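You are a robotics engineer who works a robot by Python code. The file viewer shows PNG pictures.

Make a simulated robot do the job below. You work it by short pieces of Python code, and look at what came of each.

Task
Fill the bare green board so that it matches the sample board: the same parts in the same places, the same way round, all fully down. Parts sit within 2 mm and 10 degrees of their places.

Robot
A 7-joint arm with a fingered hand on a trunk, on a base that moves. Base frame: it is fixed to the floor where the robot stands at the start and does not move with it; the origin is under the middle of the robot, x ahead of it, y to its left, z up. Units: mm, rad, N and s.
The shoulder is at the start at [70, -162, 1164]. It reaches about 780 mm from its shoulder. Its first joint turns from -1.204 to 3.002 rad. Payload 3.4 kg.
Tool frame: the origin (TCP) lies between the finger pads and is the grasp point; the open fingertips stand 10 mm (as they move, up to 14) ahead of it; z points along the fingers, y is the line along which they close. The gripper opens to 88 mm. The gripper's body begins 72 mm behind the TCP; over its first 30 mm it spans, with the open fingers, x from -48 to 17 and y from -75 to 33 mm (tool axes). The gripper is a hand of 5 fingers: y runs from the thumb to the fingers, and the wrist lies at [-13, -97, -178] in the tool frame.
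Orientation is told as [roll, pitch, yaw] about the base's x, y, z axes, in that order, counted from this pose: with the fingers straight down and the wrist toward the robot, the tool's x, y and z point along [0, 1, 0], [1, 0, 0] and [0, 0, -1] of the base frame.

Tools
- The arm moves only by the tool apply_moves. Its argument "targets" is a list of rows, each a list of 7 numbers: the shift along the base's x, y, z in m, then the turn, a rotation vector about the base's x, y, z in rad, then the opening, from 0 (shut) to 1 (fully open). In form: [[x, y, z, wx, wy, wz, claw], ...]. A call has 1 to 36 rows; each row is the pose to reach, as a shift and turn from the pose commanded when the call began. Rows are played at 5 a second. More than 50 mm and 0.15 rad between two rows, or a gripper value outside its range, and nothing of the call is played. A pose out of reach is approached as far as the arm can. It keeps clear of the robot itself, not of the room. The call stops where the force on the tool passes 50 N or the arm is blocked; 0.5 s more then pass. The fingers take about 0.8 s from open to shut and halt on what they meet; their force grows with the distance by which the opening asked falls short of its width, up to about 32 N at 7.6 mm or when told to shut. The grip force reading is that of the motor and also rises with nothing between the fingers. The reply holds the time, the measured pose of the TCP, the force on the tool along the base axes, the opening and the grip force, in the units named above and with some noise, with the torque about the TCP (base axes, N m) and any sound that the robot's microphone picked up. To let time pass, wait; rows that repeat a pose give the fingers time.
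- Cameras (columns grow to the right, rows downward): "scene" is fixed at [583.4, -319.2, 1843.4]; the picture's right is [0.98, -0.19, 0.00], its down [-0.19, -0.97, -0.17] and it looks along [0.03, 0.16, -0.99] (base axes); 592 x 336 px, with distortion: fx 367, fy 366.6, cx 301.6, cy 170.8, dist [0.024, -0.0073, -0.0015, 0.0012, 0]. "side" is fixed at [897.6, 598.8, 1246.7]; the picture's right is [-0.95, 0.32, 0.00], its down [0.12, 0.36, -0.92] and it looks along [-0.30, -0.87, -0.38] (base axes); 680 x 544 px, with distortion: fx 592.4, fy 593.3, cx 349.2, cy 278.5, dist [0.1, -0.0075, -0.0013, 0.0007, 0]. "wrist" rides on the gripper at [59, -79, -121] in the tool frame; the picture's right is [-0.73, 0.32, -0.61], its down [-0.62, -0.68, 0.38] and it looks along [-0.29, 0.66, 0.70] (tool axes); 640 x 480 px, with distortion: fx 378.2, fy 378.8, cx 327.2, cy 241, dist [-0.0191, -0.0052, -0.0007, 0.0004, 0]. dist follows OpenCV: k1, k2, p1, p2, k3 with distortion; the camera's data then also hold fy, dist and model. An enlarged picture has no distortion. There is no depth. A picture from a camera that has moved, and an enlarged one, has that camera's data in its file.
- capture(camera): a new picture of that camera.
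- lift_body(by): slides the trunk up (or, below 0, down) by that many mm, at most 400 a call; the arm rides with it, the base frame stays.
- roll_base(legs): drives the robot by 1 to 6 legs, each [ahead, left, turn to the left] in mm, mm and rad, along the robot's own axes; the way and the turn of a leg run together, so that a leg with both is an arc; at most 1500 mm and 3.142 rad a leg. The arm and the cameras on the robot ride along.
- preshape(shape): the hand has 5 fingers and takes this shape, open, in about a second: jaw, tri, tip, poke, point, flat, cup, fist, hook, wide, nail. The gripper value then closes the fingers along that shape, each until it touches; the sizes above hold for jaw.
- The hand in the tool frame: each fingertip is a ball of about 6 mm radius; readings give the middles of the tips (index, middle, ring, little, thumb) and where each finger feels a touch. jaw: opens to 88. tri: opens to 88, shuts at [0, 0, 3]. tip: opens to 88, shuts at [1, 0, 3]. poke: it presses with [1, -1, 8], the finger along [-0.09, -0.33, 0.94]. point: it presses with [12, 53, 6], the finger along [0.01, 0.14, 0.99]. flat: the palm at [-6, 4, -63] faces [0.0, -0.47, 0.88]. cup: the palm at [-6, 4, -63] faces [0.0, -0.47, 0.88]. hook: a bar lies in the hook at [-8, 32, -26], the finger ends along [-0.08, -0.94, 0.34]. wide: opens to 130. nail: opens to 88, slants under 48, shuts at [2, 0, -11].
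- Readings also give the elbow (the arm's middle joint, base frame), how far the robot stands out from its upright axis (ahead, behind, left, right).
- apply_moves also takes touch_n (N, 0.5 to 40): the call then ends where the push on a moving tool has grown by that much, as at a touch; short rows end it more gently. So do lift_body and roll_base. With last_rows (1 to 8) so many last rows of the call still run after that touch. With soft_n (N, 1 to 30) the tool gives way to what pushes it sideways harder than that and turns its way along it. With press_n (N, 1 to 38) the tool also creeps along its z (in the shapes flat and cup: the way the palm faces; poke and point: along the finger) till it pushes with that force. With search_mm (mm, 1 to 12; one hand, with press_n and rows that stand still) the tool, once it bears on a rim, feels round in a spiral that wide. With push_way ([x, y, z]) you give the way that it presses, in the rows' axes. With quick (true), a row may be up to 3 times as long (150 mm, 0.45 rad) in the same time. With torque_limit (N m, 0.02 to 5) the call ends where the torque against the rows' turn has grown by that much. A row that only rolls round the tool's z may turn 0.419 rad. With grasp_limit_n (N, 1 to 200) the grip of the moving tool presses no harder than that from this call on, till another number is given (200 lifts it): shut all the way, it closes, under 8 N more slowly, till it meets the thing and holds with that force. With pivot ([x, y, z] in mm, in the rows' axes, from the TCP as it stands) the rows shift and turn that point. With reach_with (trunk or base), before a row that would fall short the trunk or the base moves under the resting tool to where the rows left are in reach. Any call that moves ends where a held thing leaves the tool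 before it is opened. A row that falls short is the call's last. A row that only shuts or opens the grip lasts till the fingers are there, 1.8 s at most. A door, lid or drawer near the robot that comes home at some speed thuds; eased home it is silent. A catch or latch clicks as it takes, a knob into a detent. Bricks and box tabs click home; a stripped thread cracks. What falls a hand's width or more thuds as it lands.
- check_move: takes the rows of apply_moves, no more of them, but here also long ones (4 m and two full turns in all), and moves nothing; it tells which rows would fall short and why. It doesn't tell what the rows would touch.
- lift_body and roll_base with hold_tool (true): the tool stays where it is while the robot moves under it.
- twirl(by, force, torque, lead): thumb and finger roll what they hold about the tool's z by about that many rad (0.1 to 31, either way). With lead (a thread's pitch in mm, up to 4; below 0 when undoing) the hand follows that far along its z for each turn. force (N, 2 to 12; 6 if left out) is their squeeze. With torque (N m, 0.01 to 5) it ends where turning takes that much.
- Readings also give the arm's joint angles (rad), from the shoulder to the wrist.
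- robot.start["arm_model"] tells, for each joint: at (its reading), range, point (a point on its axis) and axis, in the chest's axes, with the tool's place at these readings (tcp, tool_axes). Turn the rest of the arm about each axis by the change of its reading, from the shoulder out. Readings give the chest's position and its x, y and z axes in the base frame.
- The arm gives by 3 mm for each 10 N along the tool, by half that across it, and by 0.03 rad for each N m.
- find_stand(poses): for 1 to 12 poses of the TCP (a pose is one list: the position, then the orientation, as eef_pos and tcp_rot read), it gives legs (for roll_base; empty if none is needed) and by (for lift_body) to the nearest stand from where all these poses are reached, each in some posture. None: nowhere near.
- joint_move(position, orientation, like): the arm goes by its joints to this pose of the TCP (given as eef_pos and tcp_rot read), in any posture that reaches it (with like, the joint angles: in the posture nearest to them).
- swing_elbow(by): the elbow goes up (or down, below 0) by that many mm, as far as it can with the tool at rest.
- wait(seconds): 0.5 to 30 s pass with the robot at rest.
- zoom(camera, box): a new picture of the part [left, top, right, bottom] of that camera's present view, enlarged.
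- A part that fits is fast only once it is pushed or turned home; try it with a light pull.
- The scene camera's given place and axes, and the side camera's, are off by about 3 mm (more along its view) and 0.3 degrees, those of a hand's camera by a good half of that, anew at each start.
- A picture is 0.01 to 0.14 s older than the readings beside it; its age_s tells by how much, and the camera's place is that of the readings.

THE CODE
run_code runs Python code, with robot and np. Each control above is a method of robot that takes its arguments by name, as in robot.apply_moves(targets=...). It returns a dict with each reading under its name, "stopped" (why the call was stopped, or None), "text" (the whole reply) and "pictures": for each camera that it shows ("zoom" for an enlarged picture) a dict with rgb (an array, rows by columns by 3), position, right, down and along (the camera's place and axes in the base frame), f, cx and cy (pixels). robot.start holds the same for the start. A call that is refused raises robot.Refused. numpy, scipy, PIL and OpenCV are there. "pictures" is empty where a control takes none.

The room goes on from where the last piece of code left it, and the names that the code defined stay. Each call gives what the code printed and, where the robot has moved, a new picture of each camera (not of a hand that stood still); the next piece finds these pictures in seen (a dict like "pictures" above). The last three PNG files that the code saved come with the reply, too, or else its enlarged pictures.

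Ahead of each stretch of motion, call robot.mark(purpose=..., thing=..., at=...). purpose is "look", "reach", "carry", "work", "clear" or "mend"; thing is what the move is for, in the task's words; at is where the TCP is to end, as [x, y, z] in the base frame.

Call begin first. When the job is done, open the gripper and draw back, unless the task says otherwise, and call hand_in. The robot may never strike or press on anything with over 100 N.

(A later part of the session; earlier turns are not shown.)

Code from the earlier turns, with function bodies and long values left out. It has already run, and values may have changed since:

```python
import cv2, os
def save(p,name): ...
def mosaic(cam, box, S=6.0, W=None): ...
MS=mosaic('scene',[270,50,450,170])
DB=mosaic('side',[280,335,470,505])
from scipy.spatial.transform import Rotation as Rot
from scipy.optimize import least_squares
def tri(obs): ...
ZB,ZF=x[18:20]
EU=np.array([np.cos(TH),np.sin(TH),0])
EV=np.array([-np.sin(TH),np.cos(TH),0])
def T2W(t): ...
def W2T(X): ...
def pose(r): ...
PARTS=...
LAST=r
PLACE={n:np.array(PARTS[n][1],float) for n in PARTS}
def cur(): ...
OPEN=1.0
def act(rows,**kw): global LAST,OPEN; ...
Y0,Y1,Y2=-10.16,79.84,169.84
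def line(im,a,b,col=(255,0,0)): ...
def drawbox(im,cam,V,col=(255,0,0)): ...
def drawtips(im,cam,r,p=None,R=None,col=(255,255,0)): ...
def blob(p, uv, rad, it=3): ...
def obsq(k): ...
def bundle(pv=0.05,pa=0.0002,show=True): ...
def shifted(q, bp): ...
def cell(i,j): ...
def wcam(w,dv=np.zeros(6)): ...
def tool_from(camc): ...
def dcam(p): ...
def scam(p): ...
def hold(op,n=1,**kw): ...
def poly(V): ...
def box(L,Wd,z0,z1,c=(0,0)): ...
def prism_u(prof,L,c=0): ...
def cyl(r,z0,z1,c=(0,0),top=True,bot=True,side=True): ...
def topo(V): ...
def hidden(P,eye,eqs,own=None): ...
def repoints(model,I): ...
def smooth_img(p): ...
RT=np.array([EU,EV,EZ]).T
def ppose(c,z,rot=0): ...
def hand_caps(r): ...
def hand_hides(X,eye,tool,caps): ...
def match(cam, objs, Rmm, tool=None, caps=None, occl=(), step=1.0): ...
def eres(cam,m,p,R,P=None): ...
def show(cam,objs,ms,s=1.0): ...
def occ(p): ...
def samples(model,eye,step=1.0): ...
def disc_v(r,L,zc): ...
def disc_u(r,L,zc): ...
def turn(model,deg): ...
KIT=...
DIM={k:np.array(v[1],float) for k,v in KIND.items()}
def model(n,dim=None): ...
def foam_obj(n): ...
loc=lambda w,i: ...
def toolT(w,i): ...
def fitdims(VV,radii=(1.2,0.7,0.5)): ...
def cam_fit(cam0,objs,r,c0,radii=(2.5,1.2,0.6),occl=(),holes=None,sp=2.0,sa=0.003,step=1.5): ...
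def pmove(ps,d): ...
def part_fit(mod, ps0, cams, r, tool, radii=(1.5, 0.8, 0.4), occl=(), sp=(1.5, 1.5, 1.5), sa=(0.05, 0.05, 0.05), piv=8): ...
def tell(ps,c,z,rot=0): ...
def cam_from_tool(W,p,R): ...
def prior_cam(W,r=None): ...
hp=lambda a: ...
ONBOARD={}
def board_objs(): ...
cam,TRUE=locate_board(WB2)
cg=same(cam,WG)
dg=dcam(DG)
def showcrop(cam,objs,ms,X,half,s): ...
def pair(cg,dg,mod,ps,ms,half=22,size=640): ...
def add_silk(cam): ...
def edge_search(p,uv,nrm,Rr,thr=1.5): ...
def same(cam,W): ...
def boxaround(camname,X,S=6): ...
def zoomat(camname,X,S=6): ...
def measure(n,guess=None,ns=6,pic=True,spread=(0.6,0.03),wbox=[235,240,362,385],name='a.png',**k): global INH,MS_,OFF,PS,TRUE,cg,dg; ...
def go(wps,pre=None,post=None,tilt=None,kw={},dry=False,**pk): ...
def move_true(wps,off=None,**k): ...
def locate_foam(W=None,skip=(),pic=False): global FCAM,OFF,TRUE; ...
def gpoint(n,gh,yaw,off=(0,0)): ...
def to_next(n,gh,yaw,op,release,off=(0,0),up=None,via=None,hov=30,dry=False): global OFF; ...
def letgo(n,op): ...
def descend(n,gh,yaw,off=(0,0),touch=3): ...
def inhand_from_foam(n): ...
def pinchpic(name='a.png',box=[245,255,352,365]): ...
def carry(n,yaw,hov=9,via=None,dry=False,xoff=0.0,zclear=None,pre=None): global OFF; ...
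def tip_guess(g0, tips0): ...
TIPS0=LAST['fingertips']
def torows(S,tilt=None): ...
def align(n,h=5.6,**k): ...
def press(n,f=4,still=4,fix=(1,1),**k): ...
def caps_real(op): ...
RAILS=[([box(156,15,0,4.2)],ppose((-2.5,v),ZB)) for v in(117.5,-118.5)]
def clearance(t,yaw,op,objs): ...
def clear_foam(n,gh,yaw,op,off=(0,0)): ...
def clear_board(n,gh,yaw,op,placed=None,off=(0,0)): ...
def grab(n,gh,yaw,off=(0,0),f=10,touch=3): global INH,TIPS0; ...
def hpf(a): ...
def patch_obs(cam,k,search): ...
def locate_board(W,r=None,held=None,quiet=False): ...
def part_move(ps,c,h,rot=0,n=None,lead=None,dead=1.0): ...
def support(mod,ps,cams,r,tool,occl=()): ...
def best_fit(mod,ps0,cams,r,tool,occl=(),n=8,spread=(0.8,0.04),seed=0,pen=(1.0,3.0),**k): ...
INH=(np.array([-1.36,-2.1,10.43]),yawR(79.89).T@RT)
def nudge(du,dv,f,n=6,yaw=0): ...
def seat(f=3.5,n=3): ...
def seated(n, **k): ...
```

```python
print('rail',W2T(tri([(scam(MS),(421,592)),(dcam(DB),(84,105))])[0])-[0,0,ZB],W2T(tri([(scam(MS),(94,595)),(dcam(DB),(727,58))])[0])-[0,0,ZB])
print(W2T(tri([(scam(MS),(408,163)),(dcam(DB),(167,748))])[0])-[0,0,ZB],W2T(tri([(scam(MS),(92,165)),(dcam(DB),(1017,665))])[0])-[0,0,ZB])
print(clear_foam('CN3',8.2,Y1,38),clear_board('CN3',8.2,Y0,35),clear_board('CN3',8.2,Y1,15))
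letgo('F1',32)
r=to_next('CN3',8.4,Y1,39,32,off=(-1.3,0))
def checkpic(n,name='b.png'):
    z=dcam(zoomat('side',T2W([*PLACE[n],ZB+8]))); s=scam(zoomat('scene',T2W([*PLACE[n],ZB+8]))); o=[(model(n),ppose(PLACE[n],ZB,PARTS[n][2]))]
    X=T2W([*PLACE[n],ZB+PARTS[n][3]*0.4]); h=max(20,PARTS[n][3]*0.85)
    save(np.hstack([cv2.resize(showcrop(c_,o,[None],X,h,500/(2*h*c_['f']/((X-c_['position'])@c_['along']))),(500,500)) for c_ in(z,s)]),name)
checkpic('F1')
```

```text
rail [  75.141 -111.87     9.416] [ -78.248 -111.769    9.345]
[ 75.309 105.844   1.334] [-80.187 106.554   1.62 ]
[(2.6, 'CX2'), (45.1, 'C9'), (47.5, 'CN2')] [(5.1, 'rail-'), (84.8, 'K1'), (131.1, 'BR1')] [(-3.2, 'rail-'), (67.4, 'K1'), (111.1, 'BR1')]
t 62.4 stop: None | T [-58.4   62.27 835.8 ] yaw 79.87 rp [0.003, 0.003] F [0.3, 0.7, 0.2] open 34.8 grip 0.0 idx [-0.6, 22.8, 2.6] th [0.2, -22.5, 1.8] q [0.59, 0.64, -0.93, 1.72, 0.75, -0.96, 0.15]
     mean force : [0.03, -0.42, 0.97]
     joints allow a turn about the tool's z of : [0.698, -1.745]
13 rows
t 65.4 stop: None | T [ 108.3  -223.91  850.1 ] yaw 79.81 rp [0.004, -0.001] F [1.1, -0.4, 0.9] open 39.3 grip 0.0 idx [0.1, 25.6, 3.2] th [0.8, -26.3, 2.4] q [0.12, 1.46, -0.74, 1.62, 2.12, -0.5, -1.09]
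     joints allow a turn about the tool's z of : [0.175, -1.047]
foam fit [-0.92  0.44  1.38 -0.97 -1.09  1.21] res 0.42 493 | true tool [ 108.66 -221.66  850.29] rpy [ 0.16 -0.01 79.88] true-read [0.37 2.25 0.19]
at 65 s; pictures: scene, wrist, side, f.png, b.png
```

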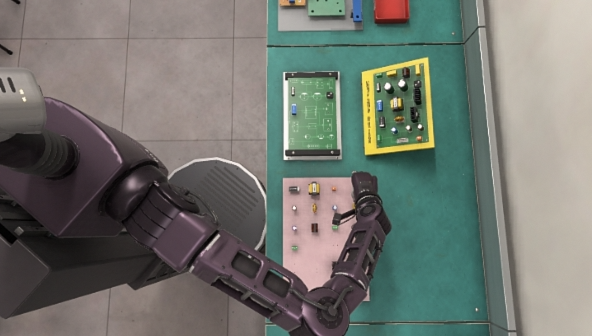

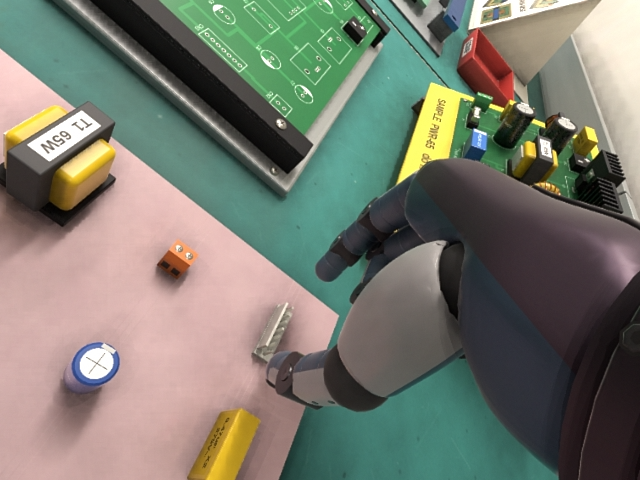

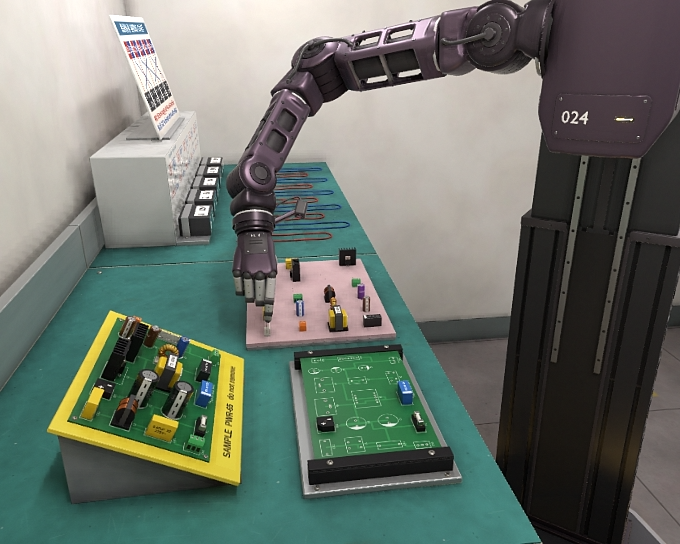

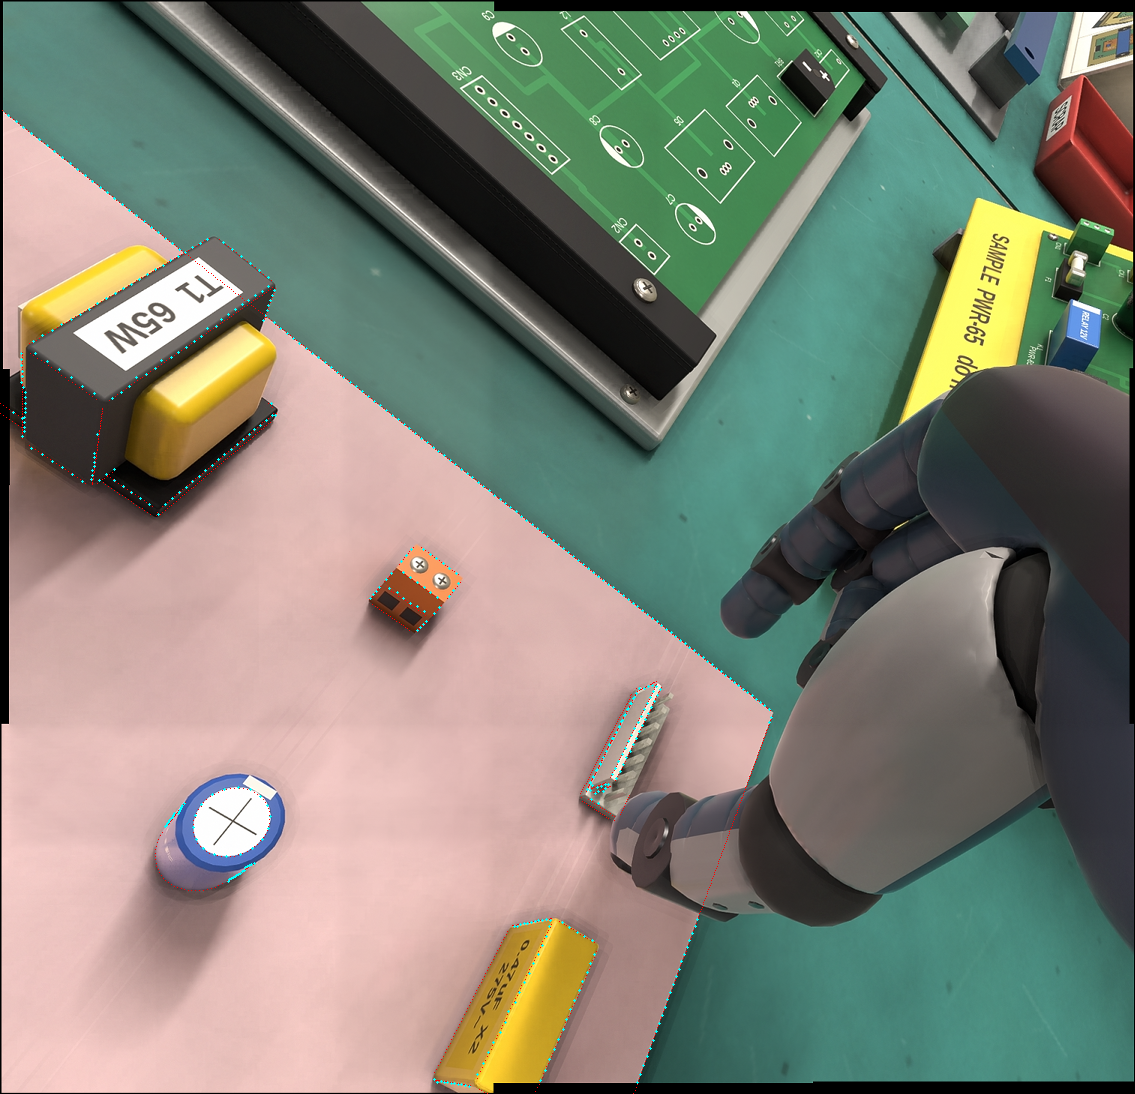

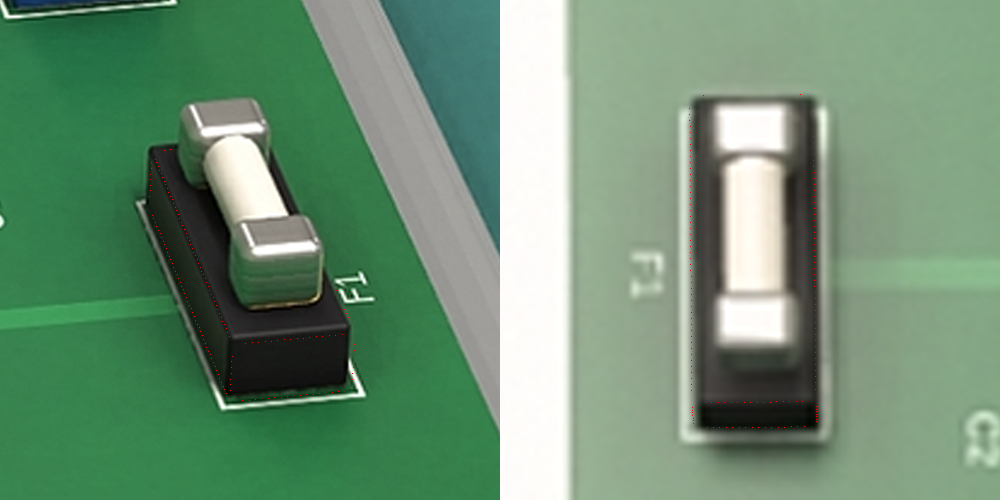

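```python
def audit(ns,pic=None,scene=True):
    ims=[]
    for n in ns:
        X=T2W([*PLACE[n],ZB+PARTS[n][3]*0.4]); cams=[dcam(zoomat('side',X))]+([scam(zoomat('scene',X))] if scene else []); ps0=ppose(PLACE[n],ZB,PARTS[n][2])
        out=best_fit(model(n),ps0,cams,None,None,occl=[(model(k),ppose(PLACE[k],ZB,PARTS[k][2])) for k in ONBOARD if k!=n]+RAILS,n=4,spread=(0.4,0.01),pen=(1.5,4))
        e,a=tell(out[0][1],PLACE[n],ZB,PARTS[n][2]); print(n,'off',e.round(2),'deg',a.round(1),'score',round(out[0][0]),'sd',out[0][3][:3].round(2))
        h=max(20,PARTS[n][3]*0.85); ims.append(np.vstack([cv2.resize(showcrop(c_,[(model(n),out[0][1])],[None],X,h,400/(2*h*c_['f']/((X-c_['position'])@c_['along']))),(400,400)) for c_ in cams]))
    if pic: save(np.hstack(ims),pic)
audit(['K1','BR1','F1'],'a.png')
```

```text
K1 off [-0.23 -0.18 -0.08] deg [-0.5 -0.3 -0.6] score 405 sd [0.03 0.07 0.05]
BR1 off [0.43 0.01 0.16] deg [ 0.4 -0.8  0.3] score 263 sd [0.03 0.04 0.04]
F1 off [ 0.66 -0.17  0.15] deg [ 0.5 -5.9 -0. ] score 224 sd [0.04 0.07 0.07]
at 65 s; pictures: a.png
```

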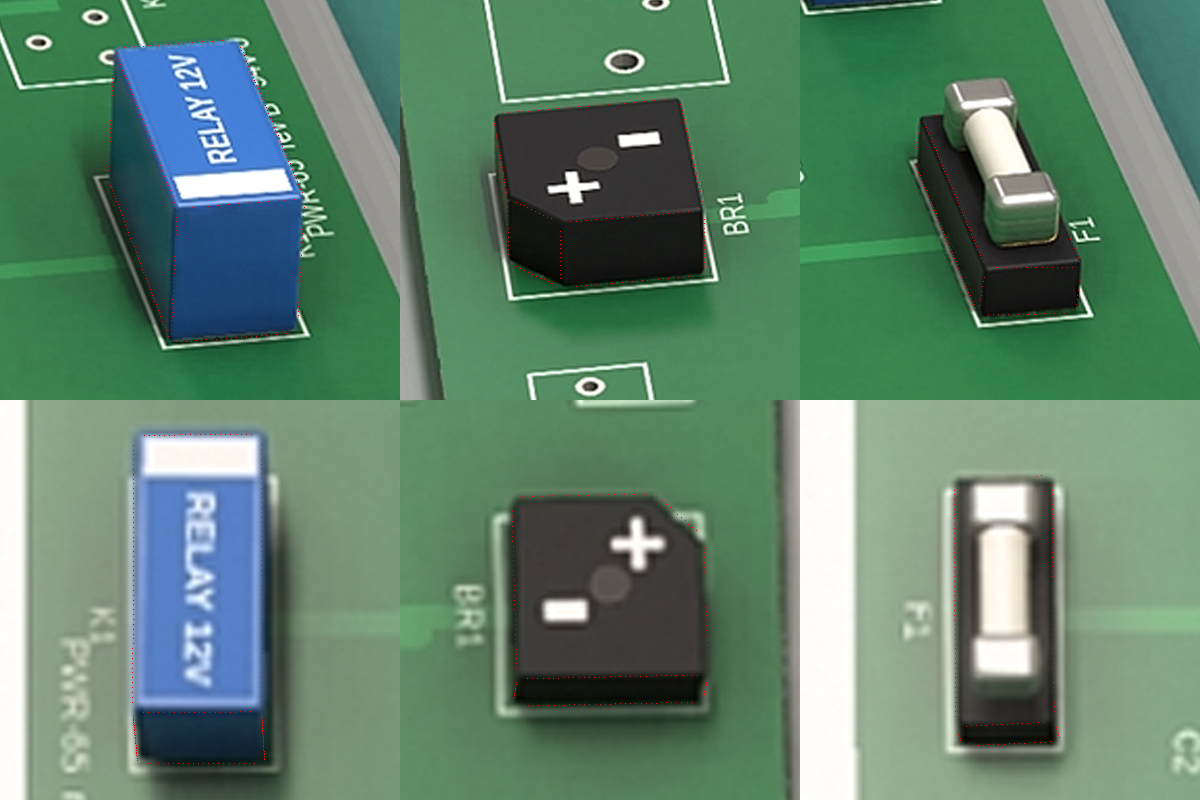

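```python
ok=grab('CN3',8.4,Y1,off=(-1.0,0.5))
```

```text
4 rows
t 66.9 stop: None | T [ 110.7  -223.17  823.9 ] yaw 79.87 rp [-0.005, -0.001] F [0.7, -0.2, -0.8] open 39.3 grip 0.1 idx [0.1, 25.6, 3.2] th [0.8, -26.3, 2.4] q [0.12, 1.38, -0.74, 1.54, 2.08, -0.5, -1.14]
     joints allow a turn about the tool's z of : [0.175, -1.047]
foam fit [ 0.09 -0.13 -1.    0.12 -1.24  1.06] res 0.36 418 | true tool [ 111.25 -220.92  823.19] rpy [-0.36 -0.08 79.93] true-read [ 0.54  2.25 -0.71]
grasp error in tool axes [-0.58 -0.49 -0.63]
t 68.7 stop: None | T [ 110.57 -222.99  824.2 ] yaw 79.87 rp [-0.005, -0.001] F [-0.4, -0.5, -0.5] open 26.2 grip 9.8 idx [0.2, 17.1, 2.5] th [0.5, -18.1, 2.2] q [0.12, 1.38, -0.74, 1.54, 2.08, -0.5, -1.13]
     mean force : [0.02, -0.12, -0.01]
     touch : [[0.4, 15.2, 3.5], None, None, None, [-0.5, -13.0, 2.3]]
     joints allow a turn about the tool's z of : [0.175, -1.047]
at 69 s; pictures: scene, wrist, side, a.png
```

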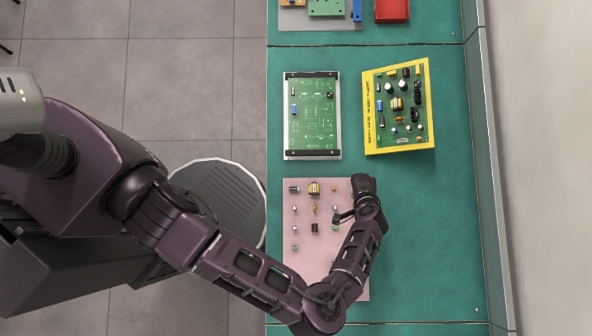

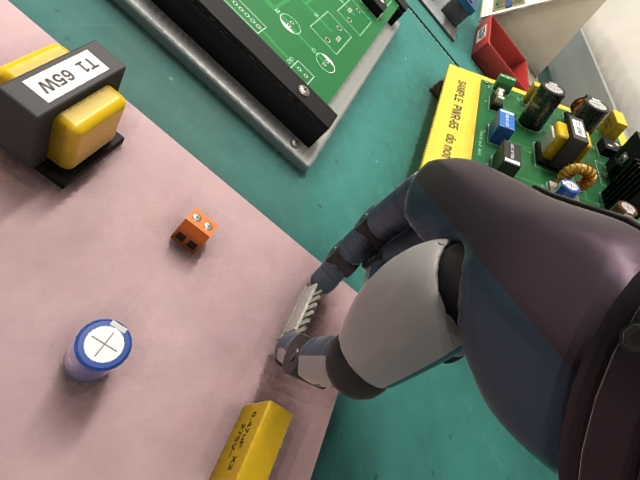

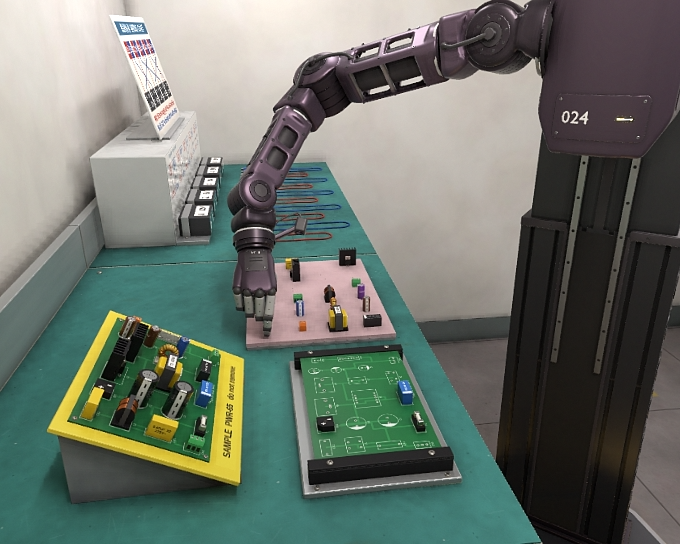

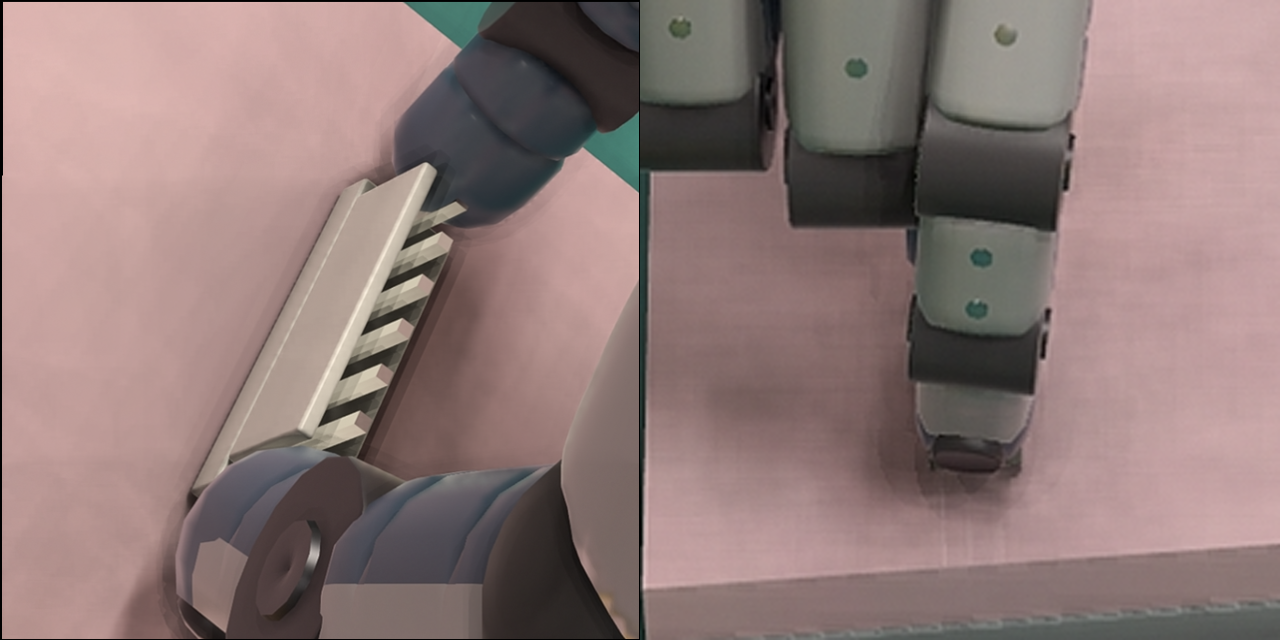

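```python
r=carry('CN3',Y0,hov=8.5)
if r: ps=measure('CN3',tip_guess(INH,TIPS0),ns=8)
```

```text
17 rows
t 73.8 stop: None | T [  0.61 -99.76 845.7 ] yaw -10.2 rp [0.0, 0.003] F [-0.8, -1.1, -1.0] open 26.2 grip 9.6 idx [0.2, 17.1, 2.5] th [-1.1, -17.7, 1.8] q [1.51, 0.72, -2.42, 2.07, 0.61, -1.4, 2.65]
     touch : [[-0.2, 14.6, 3.0], None, None, None, [-1.8, -14.2, 1.6]]
     joints allow a turn about the tool's z of : [0.524, -1.571]
board fit 15 + 37 res 0.04 | true tool [  2.17 -98.91 844.8 ] rpy [ -0.08   0.25 -10.08] true-read [ 1.57  0.85 -0.9 ]
  fit 244 off [0.98 1.65 8.4 ] deg [7.  1.3 1.1] res 0.39
  fit 228 off [ 0.74 -0.2   7.88] deg [-0.1  1.3  0.8] res 0.26
  fit 223 off [-0.03 -0.22  7.88] deg [-0.1  1.3  0.8] res 0.24
  in hand [ 1.18 -0.44 11.77] sd [0.073 0.026 0.035 0.003 0.004 0.003]
at 74 s; pictures: scene, wrist, side, a.png
```

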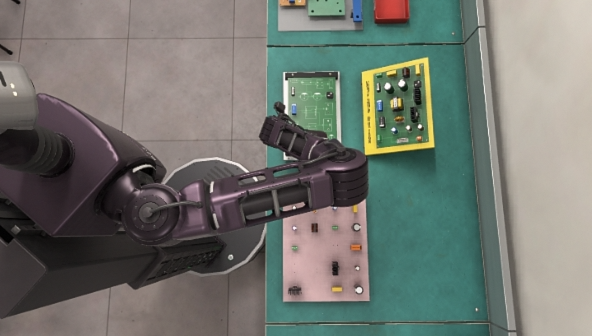

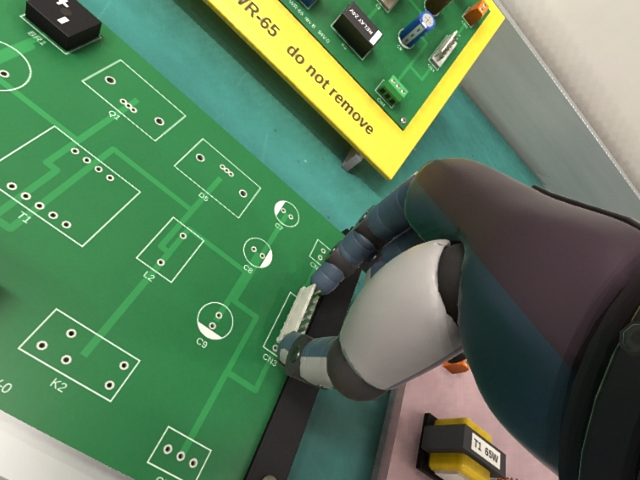

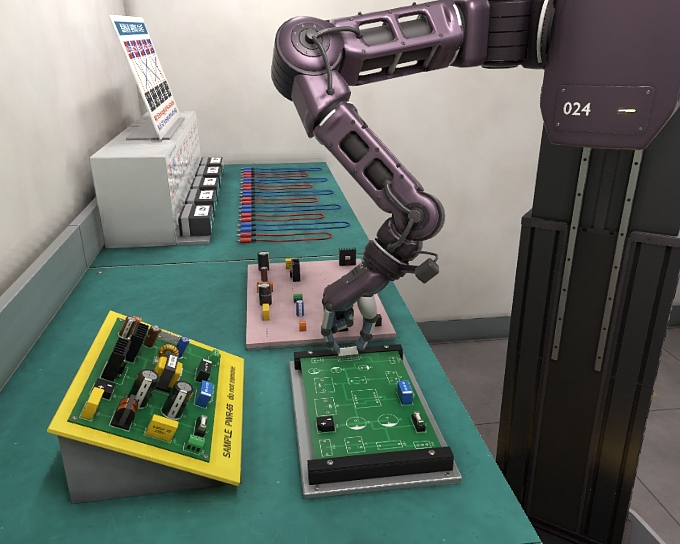

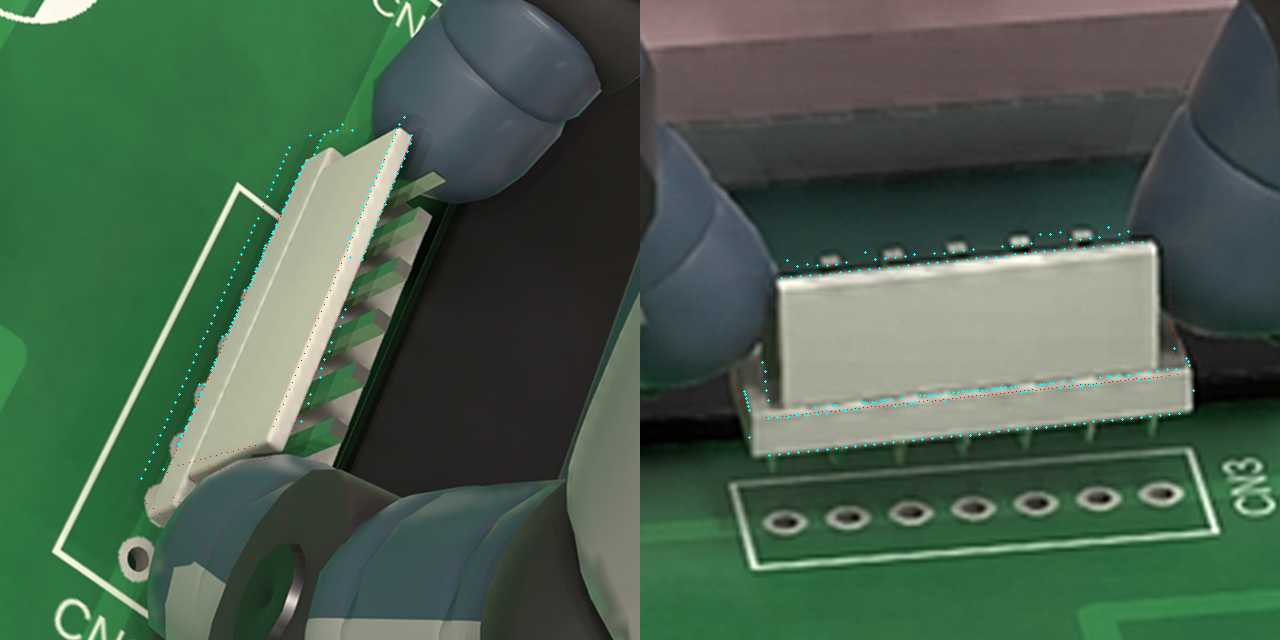

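```python
def joint_fit(n,ps0,cams,sig,radii=(0.9,0.6,0.4,0.3),r=True):
    k=KIT[n][0]; d0=DIM[k].copy(); x=np.r_[np.zeros(6),d0]; c0=ps0[0]+ps0[1]@[0,0,8]; caps=hand_caps(LAST)
    def at(d): Rd=Rot.from_rotvec(d[3:6]).as_matrix(); return c0+d[:3]+Rd@(ps0[0]-c0),Rd@ps0[1]
    for Rm in radii:
        ms=[match(cam,[(model(n,x[6:]),at(x))],Rm,TRUE,caps,(),0.5)[0] for cam in cams]
        f=lambda x: np.concatenate([eres(cam,m,*at(x),repoints(model(n,x[6:]),m['I']))*min(m['sc'],8)/0.8 for cam,m in zip(cams,ms) if m is not None]+[x[:3]/1.5,x[3:6]/0.04,(x[6:]-d0)/sig])
        x=least_squares(f,x,loss='cauchy',x_scale=np.r_[1,1,1,.05,.05,.05,np.ones(len(d0))]).x
    DIM[k]=x[6:]; print(n,'dims',x[6:].round(2),tell(at(x),PLACE[n],ZB,PARTS[n][2])); return at(x),ms
DIM['hd']=np.array([28,9,2.9,24,-4.2,-3.0,11.9])
ps0=pmove(ppose(PLACE['CN3']+[0.7,-0.2],ZB+7.9,-90),np.r_[0,0,0,RT@np.radians([0,1.3,0.8])])
PS,MS_=joint_fit('CN3',ps0,[cg,dg],np.array([0.1,0.05,0.3,0.3,0.3,0.3,0.3])); INH=(TRUE[1].T@(PS[0]-TRUE[0]),TRUE[1].T@PS[1]); print(INH[0])
save(pair(cg,dg,model('CN3'),PS,MS_,half=20),'a.png')
```

```text
CN3 dims [27.94  9.    3.14 23.87 -4.49 -3.06 12.4 ] (array([ 0.752, -0.192,  7.863]), array([-0.02 ,  1.377,  0.73 ]))
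[-0.663 -0.668 12.316]
at 74 s; pictures: a.png
```

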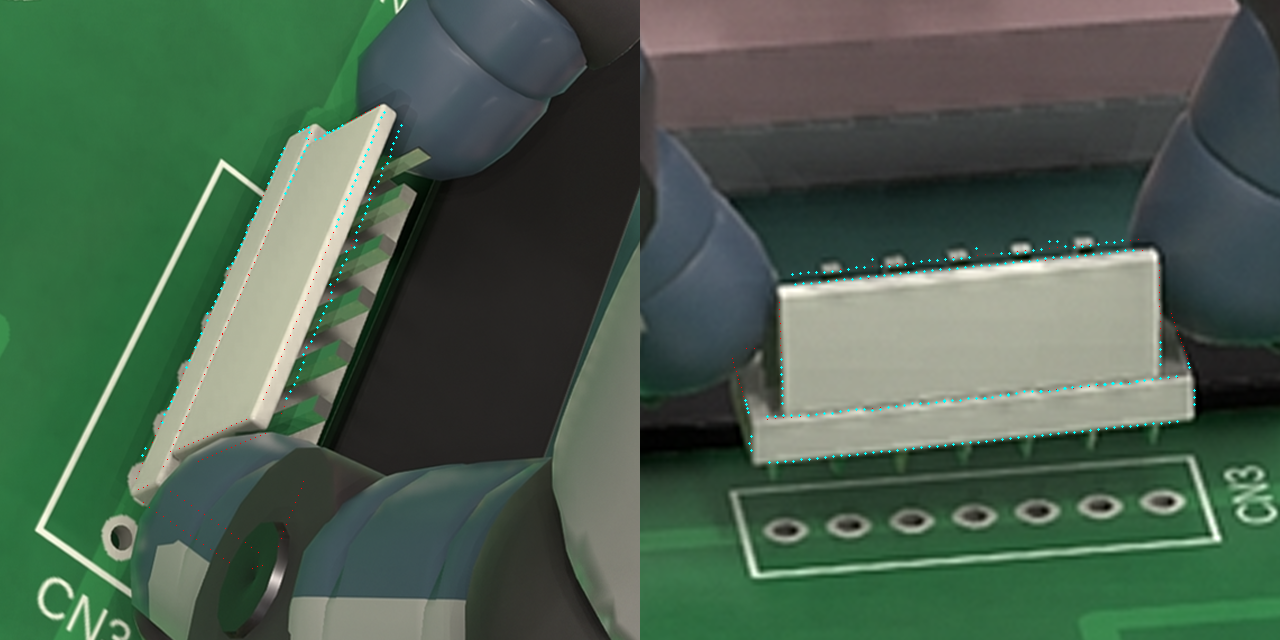

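```python
DIM['hd']=np.array([28,9,3.1,23.9,-4.45,-3.25,11.2])
PS,MS_=joint_fit('CN3',PS,[cg,dg],np.array([0.1,0.05,0.3,0.3,0.2,0.2,0.3]),radii=(0.5,0.4,0.3)); INH=(TRUE[1].T@(PS[0]-TRUE[0]),TRUE[1].T@PS[1]); print(INH[0])
save(pair(cg,dg,model('CN3'),PS,MS_,half=20),'b.png')
ps=align('CN3',h=5.3,pen=(0.6,2))
```

```text
CN3 dims [27.94  9.    3.16 23.86 -4.47 -3.1  11.64] (array([ 0.767, -0.225,  7.857]), array([-0.28 ,  1.264,  0.962]))
[-0.696 -0.654 12.322]
t 74.5 stop: None | T [   0.94 -100.51  842.5 ] yaw -11.0 rp [-0.003, 0.006] F [0.8, -0.1, 0.1] open 26.2 grip 9.9 idx [0.2, 17.1, 2.5] th [-1.1, -17.7, 1.8] q [1.5, 0.72, -2.41, 2.06, 0.62, -1.4, 2.65]
     touch : [[0.4, 13.9, 2.7], None, None, None, [-1.6, -14.0, 2.3]]
     joints allow a turn about the tool's z of : [0.524, -1.571]
board fit 15 + 34 res 0.05 | true tool [  2.15 -97.93 841.86] rpy [ -0.11   0.39 -10.84] true-read [ 1.21  2.58 -0.64]
  fit 326 off [0.57 0.81 5.06] deg [-0.5  1.3  0.2] res 0.21
  fit 326 off [0.57 0.81 5.06] deg [-0.5  1.4  0.2] res 0.21
  fit 326 off [0.57 0.81 5.06] deg [-0.5  1.3  0.2] res 0.21
  in hand [-0.65 -0.8  12.18] sd [0.045 0.02  0.026 0.002 0.003 0.002]
at 75 s; pictures: scene, wrist, side, b.png, a.png
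```

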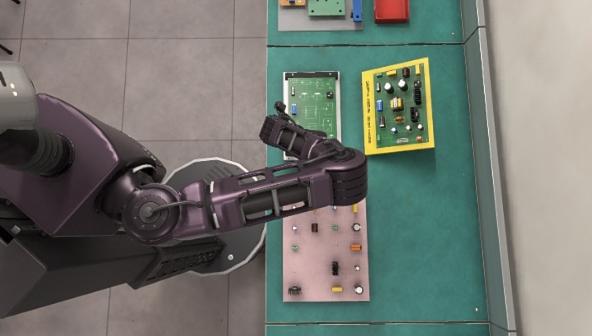

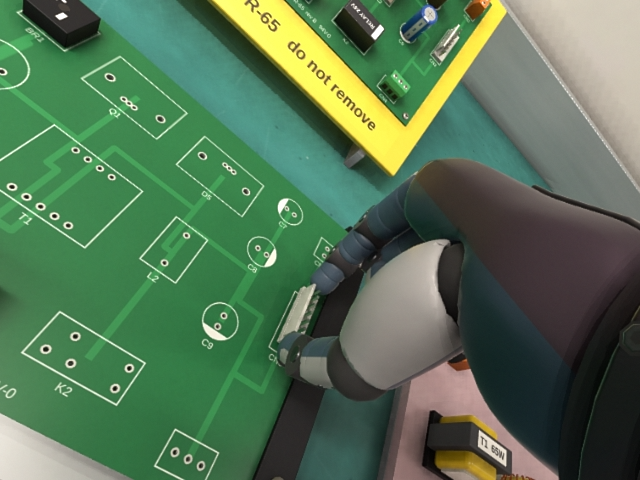

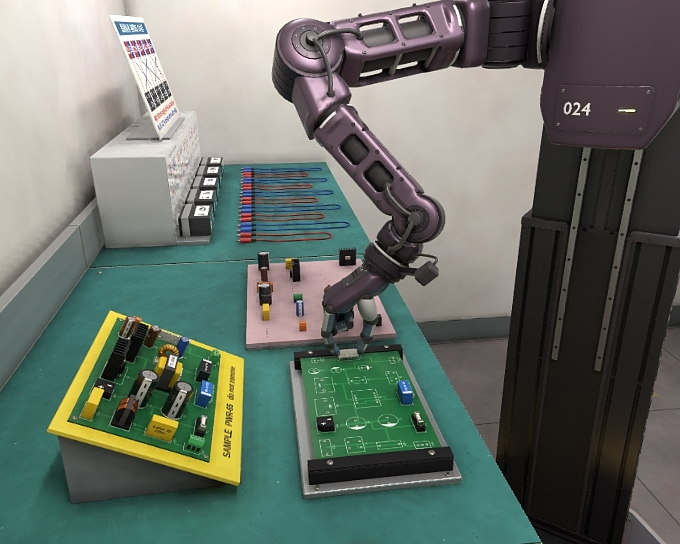

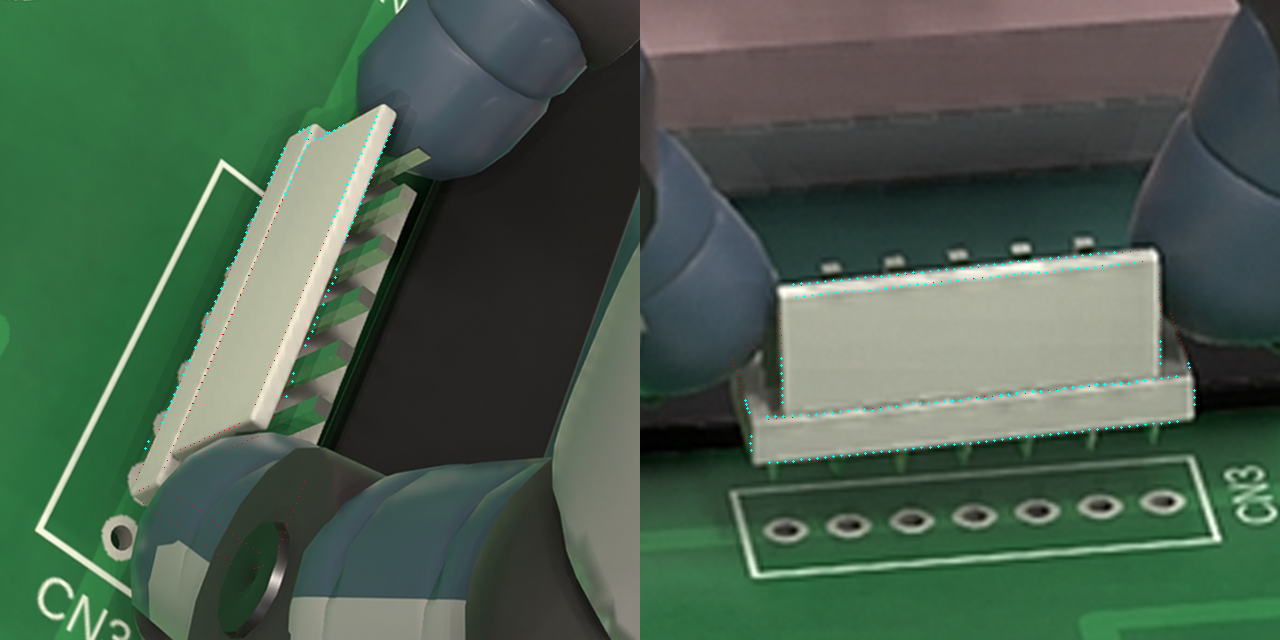

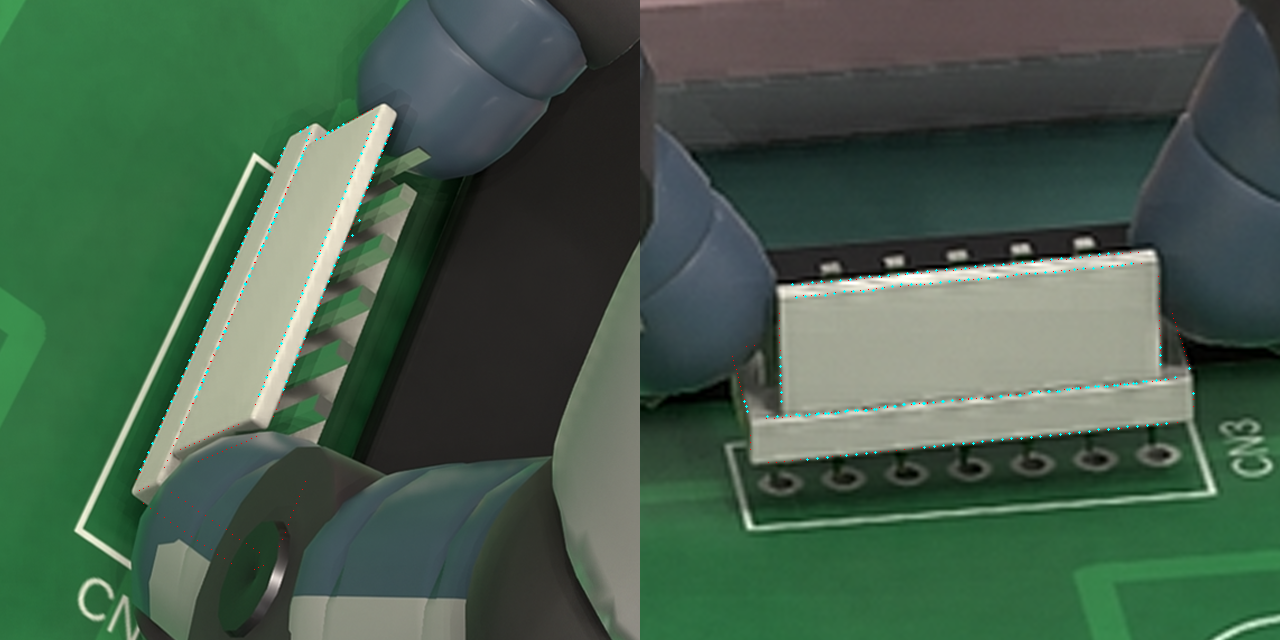

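```python
def tiperr(n):
    tip=W2T(PS[0]+PS[1]@[0,0,-4.2]); return tip[:2]-PLACE[n],W2T(PS[0])[2]-ZB,tell(PS,PLACE[n],ZB,PARTS[n][2])[1][2]
def slide(n,gain=1.15,f=1.5,rows=6,**k):
    e,h,yw=tiperr(n); 
    if np.linalg.norm(e)<0.25: e=e*0
    nudge(*(-gain*e),f,rows,yaw=-yw if abs(yw)>1.2 else 0); return measure(n,**k)
def finish(n,f=3.5,**k):
    e,h,yw=tiperr(n)
    if h<3.5:
        seat(f,2+int(h>1)+int(h>2.2)); measure(n,**k); return True
    print('not in yet',e.round(2),round(h,2)); return False
ps=slide('CN3',pen=(0.8,2)); finish('CN3',pen=(0.8,2))
```

```text
t 76.1 stop: None | T [  -0.17 -101.11  839.5 ] yaw -11.0 rp [-0.001, 0.006] F [0.4, -0.4, 0.3] open 25.8 grip 10.1 idx [0.2, 17.1, 2.5] th [-1.1, -17.7, 1.8] q [1.49, 0.72, -2.41, 2.05, 0.61, -1.4, 2.66]
     mean force : [0.16, 0.37, 0.07]
     touch : [[0.0, 14.6, 2.8], None, None, None, [-0.7, -13.5, 1.5]]
     joints allow a turn about the tool's z of : [0.524, -1.745]
board fit 15 + 33 res 0.04 | true tool [  1.35 -99.63 838.75] rpy [ -0.09   0.38 -10.84] true-read [ 1.52  1.48 -0.75]
  fit 231 off [-0.38 -0.29  2.34] deg [ 1.6  1.7 -0.2] res 0.3
  fit 231 off [-0.36 -0.3   2.34] deg [ 1.6  1.7 -0.2] res 0.28
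  fit 181 off [ 0.06 -0.72  1.24] deg [ 1.9 -0.8  1.1] res 0.47
  in hand [-0.06 -0.95 11.79] sd [0.065 0.028 0.043 0.002 0.005 0.003]
t 77.1 stop: None | T [ -0.63 -99.67 838.  ] yaw -10.83 rp [0.001, 0.005] F [-0.1, -0.9, 2.7] open 25.2 grip 9.7 idx [-0.1, 17.3, 2.6] th [0.4, -17.3, 2.1] q [1.48, 0.71, -2.41, 2.05, 0.6, -1.4, 2.66]
     mean force : [-0.08, -0.29, 1.23]
     touch : [[0.4, 14.5, 2.5], None, None, None, [-0.2, -14.5, 1.0]]
     joints allow a turn about the tool's z of : [0.524, -6.283]
board fit 14 + 32 res 0.04 | true tool [  1.5  -99.   836.54] rpy [ -0.03   0.31 -10.83] true-read [ 2.13  0.67 -1.46]
  fit 202 off [-0.03  0.02  0.22] deg [-0.7  0.2 -1.1] res 0.29
  fit 199 off [-0.04  0.03  0.19] deg [-0.6  0.2 -1. ] res 0.31
  fit 181 off [-0.51  0.29  0.87] deg [-0.9  4.  -2.6] res 0.4
  in hand [-0.38 -0.76 11.7 ] sd [0.05  0.031 0.046 0.003 0.005 0.003]
at 77 s; pictures: scene, wrist, side, a.png
```

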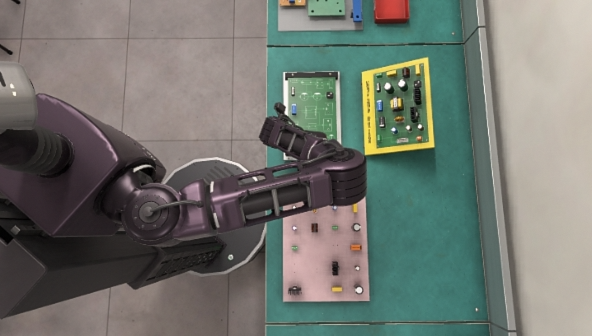

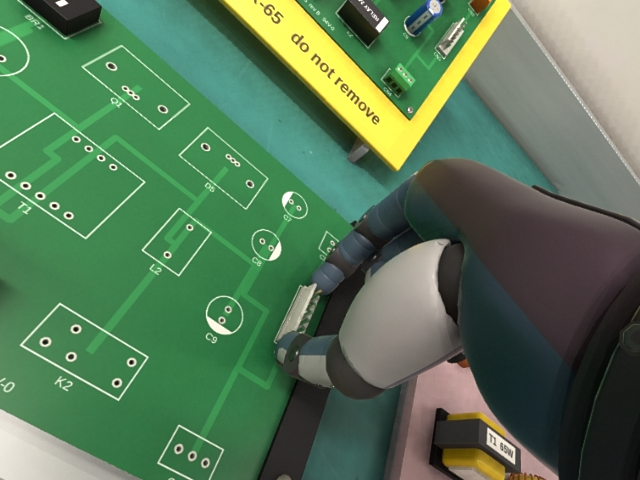

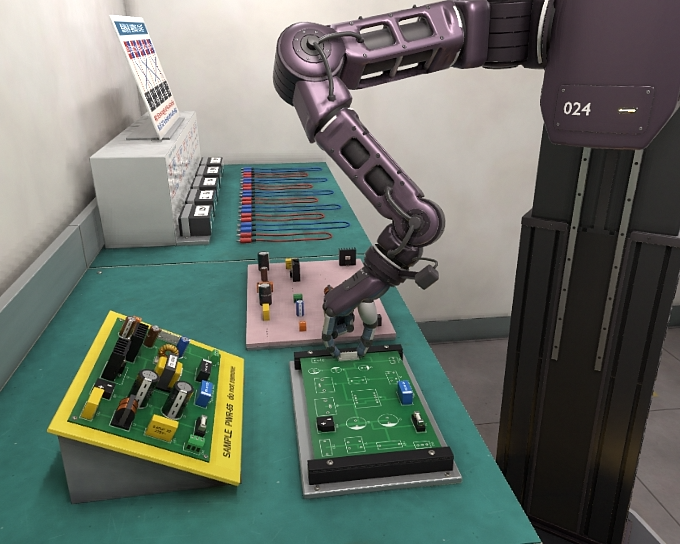

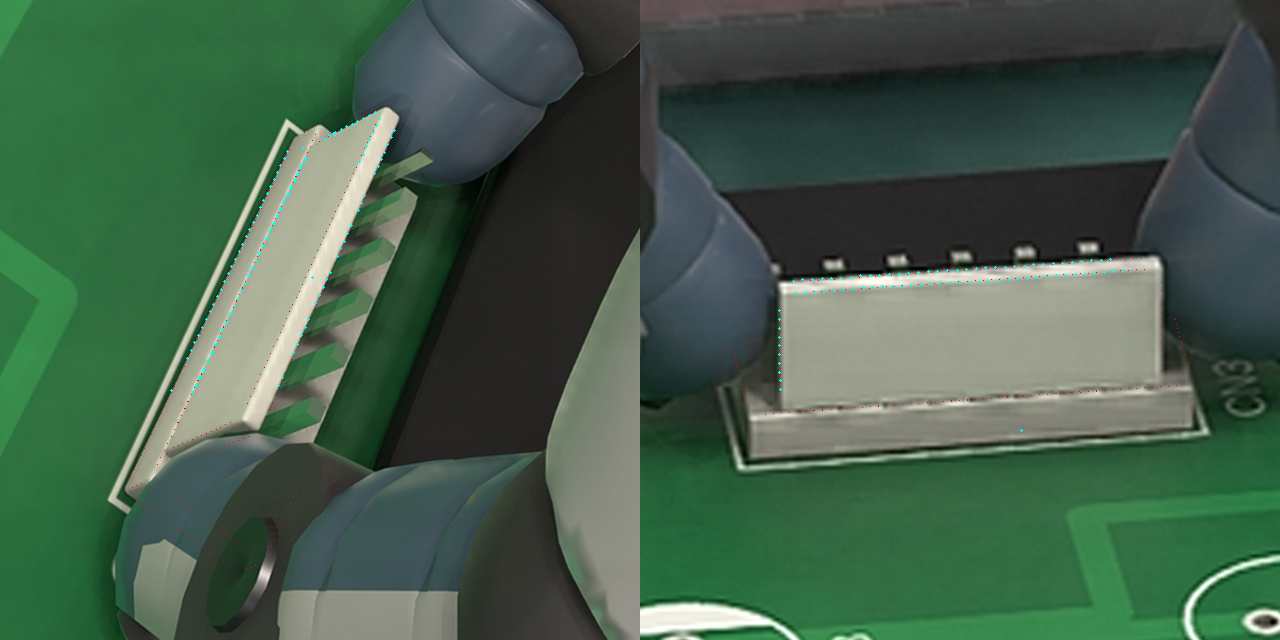

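```python
print(clear_foam('CN2',9,Y0,23),clear_board('CN2',9,Y0,18,placed=list(ONBOARD)+['CN3']))
letgo('CN3',35)
r=to_next('CN2',9,Y0,22,35,up=ZB+50)
if r: ok=grab('CN2',9,Y0)
```

```text
[(5.8, 'T1'), (26.4, 'C9'), (34.5, 'CX2')] [(2.9, 'CN3'), (4.4, 'rail-'), (101.3, 'K1')]
t 78.5 stop: None | T [ -0.3  -99.82 836.  ] yaw -10.89 rp [0.0, 0.008] F [-0.3, -0.3, 0.4] open 35.2 grip 0.0 idx [-0.6, 23.2, 2.4] th [0.1, -24.4, 1.8] q [1.48, 0.71, -2.41, 2.04, 0.6, -1.39, 2.66]
     mean force : [-0.1, 0.08, 1.19]
     joints allow a turn about the tool's z of : [0.524, -6.283]
8 rows
t 80.6 stop: None | T [  55.39 -224.04  855.3 ] yaw -10.43 rp [0.0, -0.003] F [0.1, 0.7, -0.2] open 21.6 grip 0.1 idx [0.2, 16.4, 2.7] th [0.9, -17.3, 1.5] q [1.41, 1.3, -2.31, 2.19, 0.31, -1.3, 2.3]
     joints allow a turn about the tool's z of : [0.873, -1.047]
foam fit [ -0.03   1.11  -0.6  -12.09   1.27   2.14] res 0.68 405 | true tool [  56.7  -222.25  854.28] rpy [ -0.69  -0.22 -10.3 ] true-read [ 1.31  1.79 -1.02]
5 rows
t 82.3 stop: None | T [  53.12 -223.84  823.2 ] yaw -9.91 rp [0.001, 0.0] F [-0.3, 0.0, 0.1] open 23.8 grip 0.0 idx [-0.1, 16.5, 2.5] th [0.8, -18.1, 2.0] q [1.23, 1.23, -2.22, 2.09, 0.25, -1.25, 2.36]
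     joints allow a turn about the tool's z of : [0.873, -6.283]
foam fit [  1.47   3.14  -1.88 -27.48   2.26   1.64] res 0.57 385 | true tool [  55.74 -221.88  822.14] rpy [-1.52 -0.14 -9.82] true-read [ 2.62  1.96 -1.06]
grasp error in tool axes [-0.53 -0.33  1.03]
t 84.3 stop: None | T [  53.31 -223.8   823.2 ] yaw -9.91 rp [0.001, 0.0] F [0.9, 0.6, 0.0] open 8.0 grip 9.4 idx [1.4, 8.1, 2.8] th [0.1, -9.3, 2.3] q [1.23, 1.23, -2.22, 2.09, 0.25, -1.25, 2.36]
     mean force : [0.34, 0.08, 0.14]
     touch : [[1.0, 4.9, 2.5], None, None, None, [0.4, -5.4, 2.2]]
     joints allow a turn about the tool's z of : [0.873, -6.283]
at 84 s; pictures: scene, wrist, side, f.png, a.png
```

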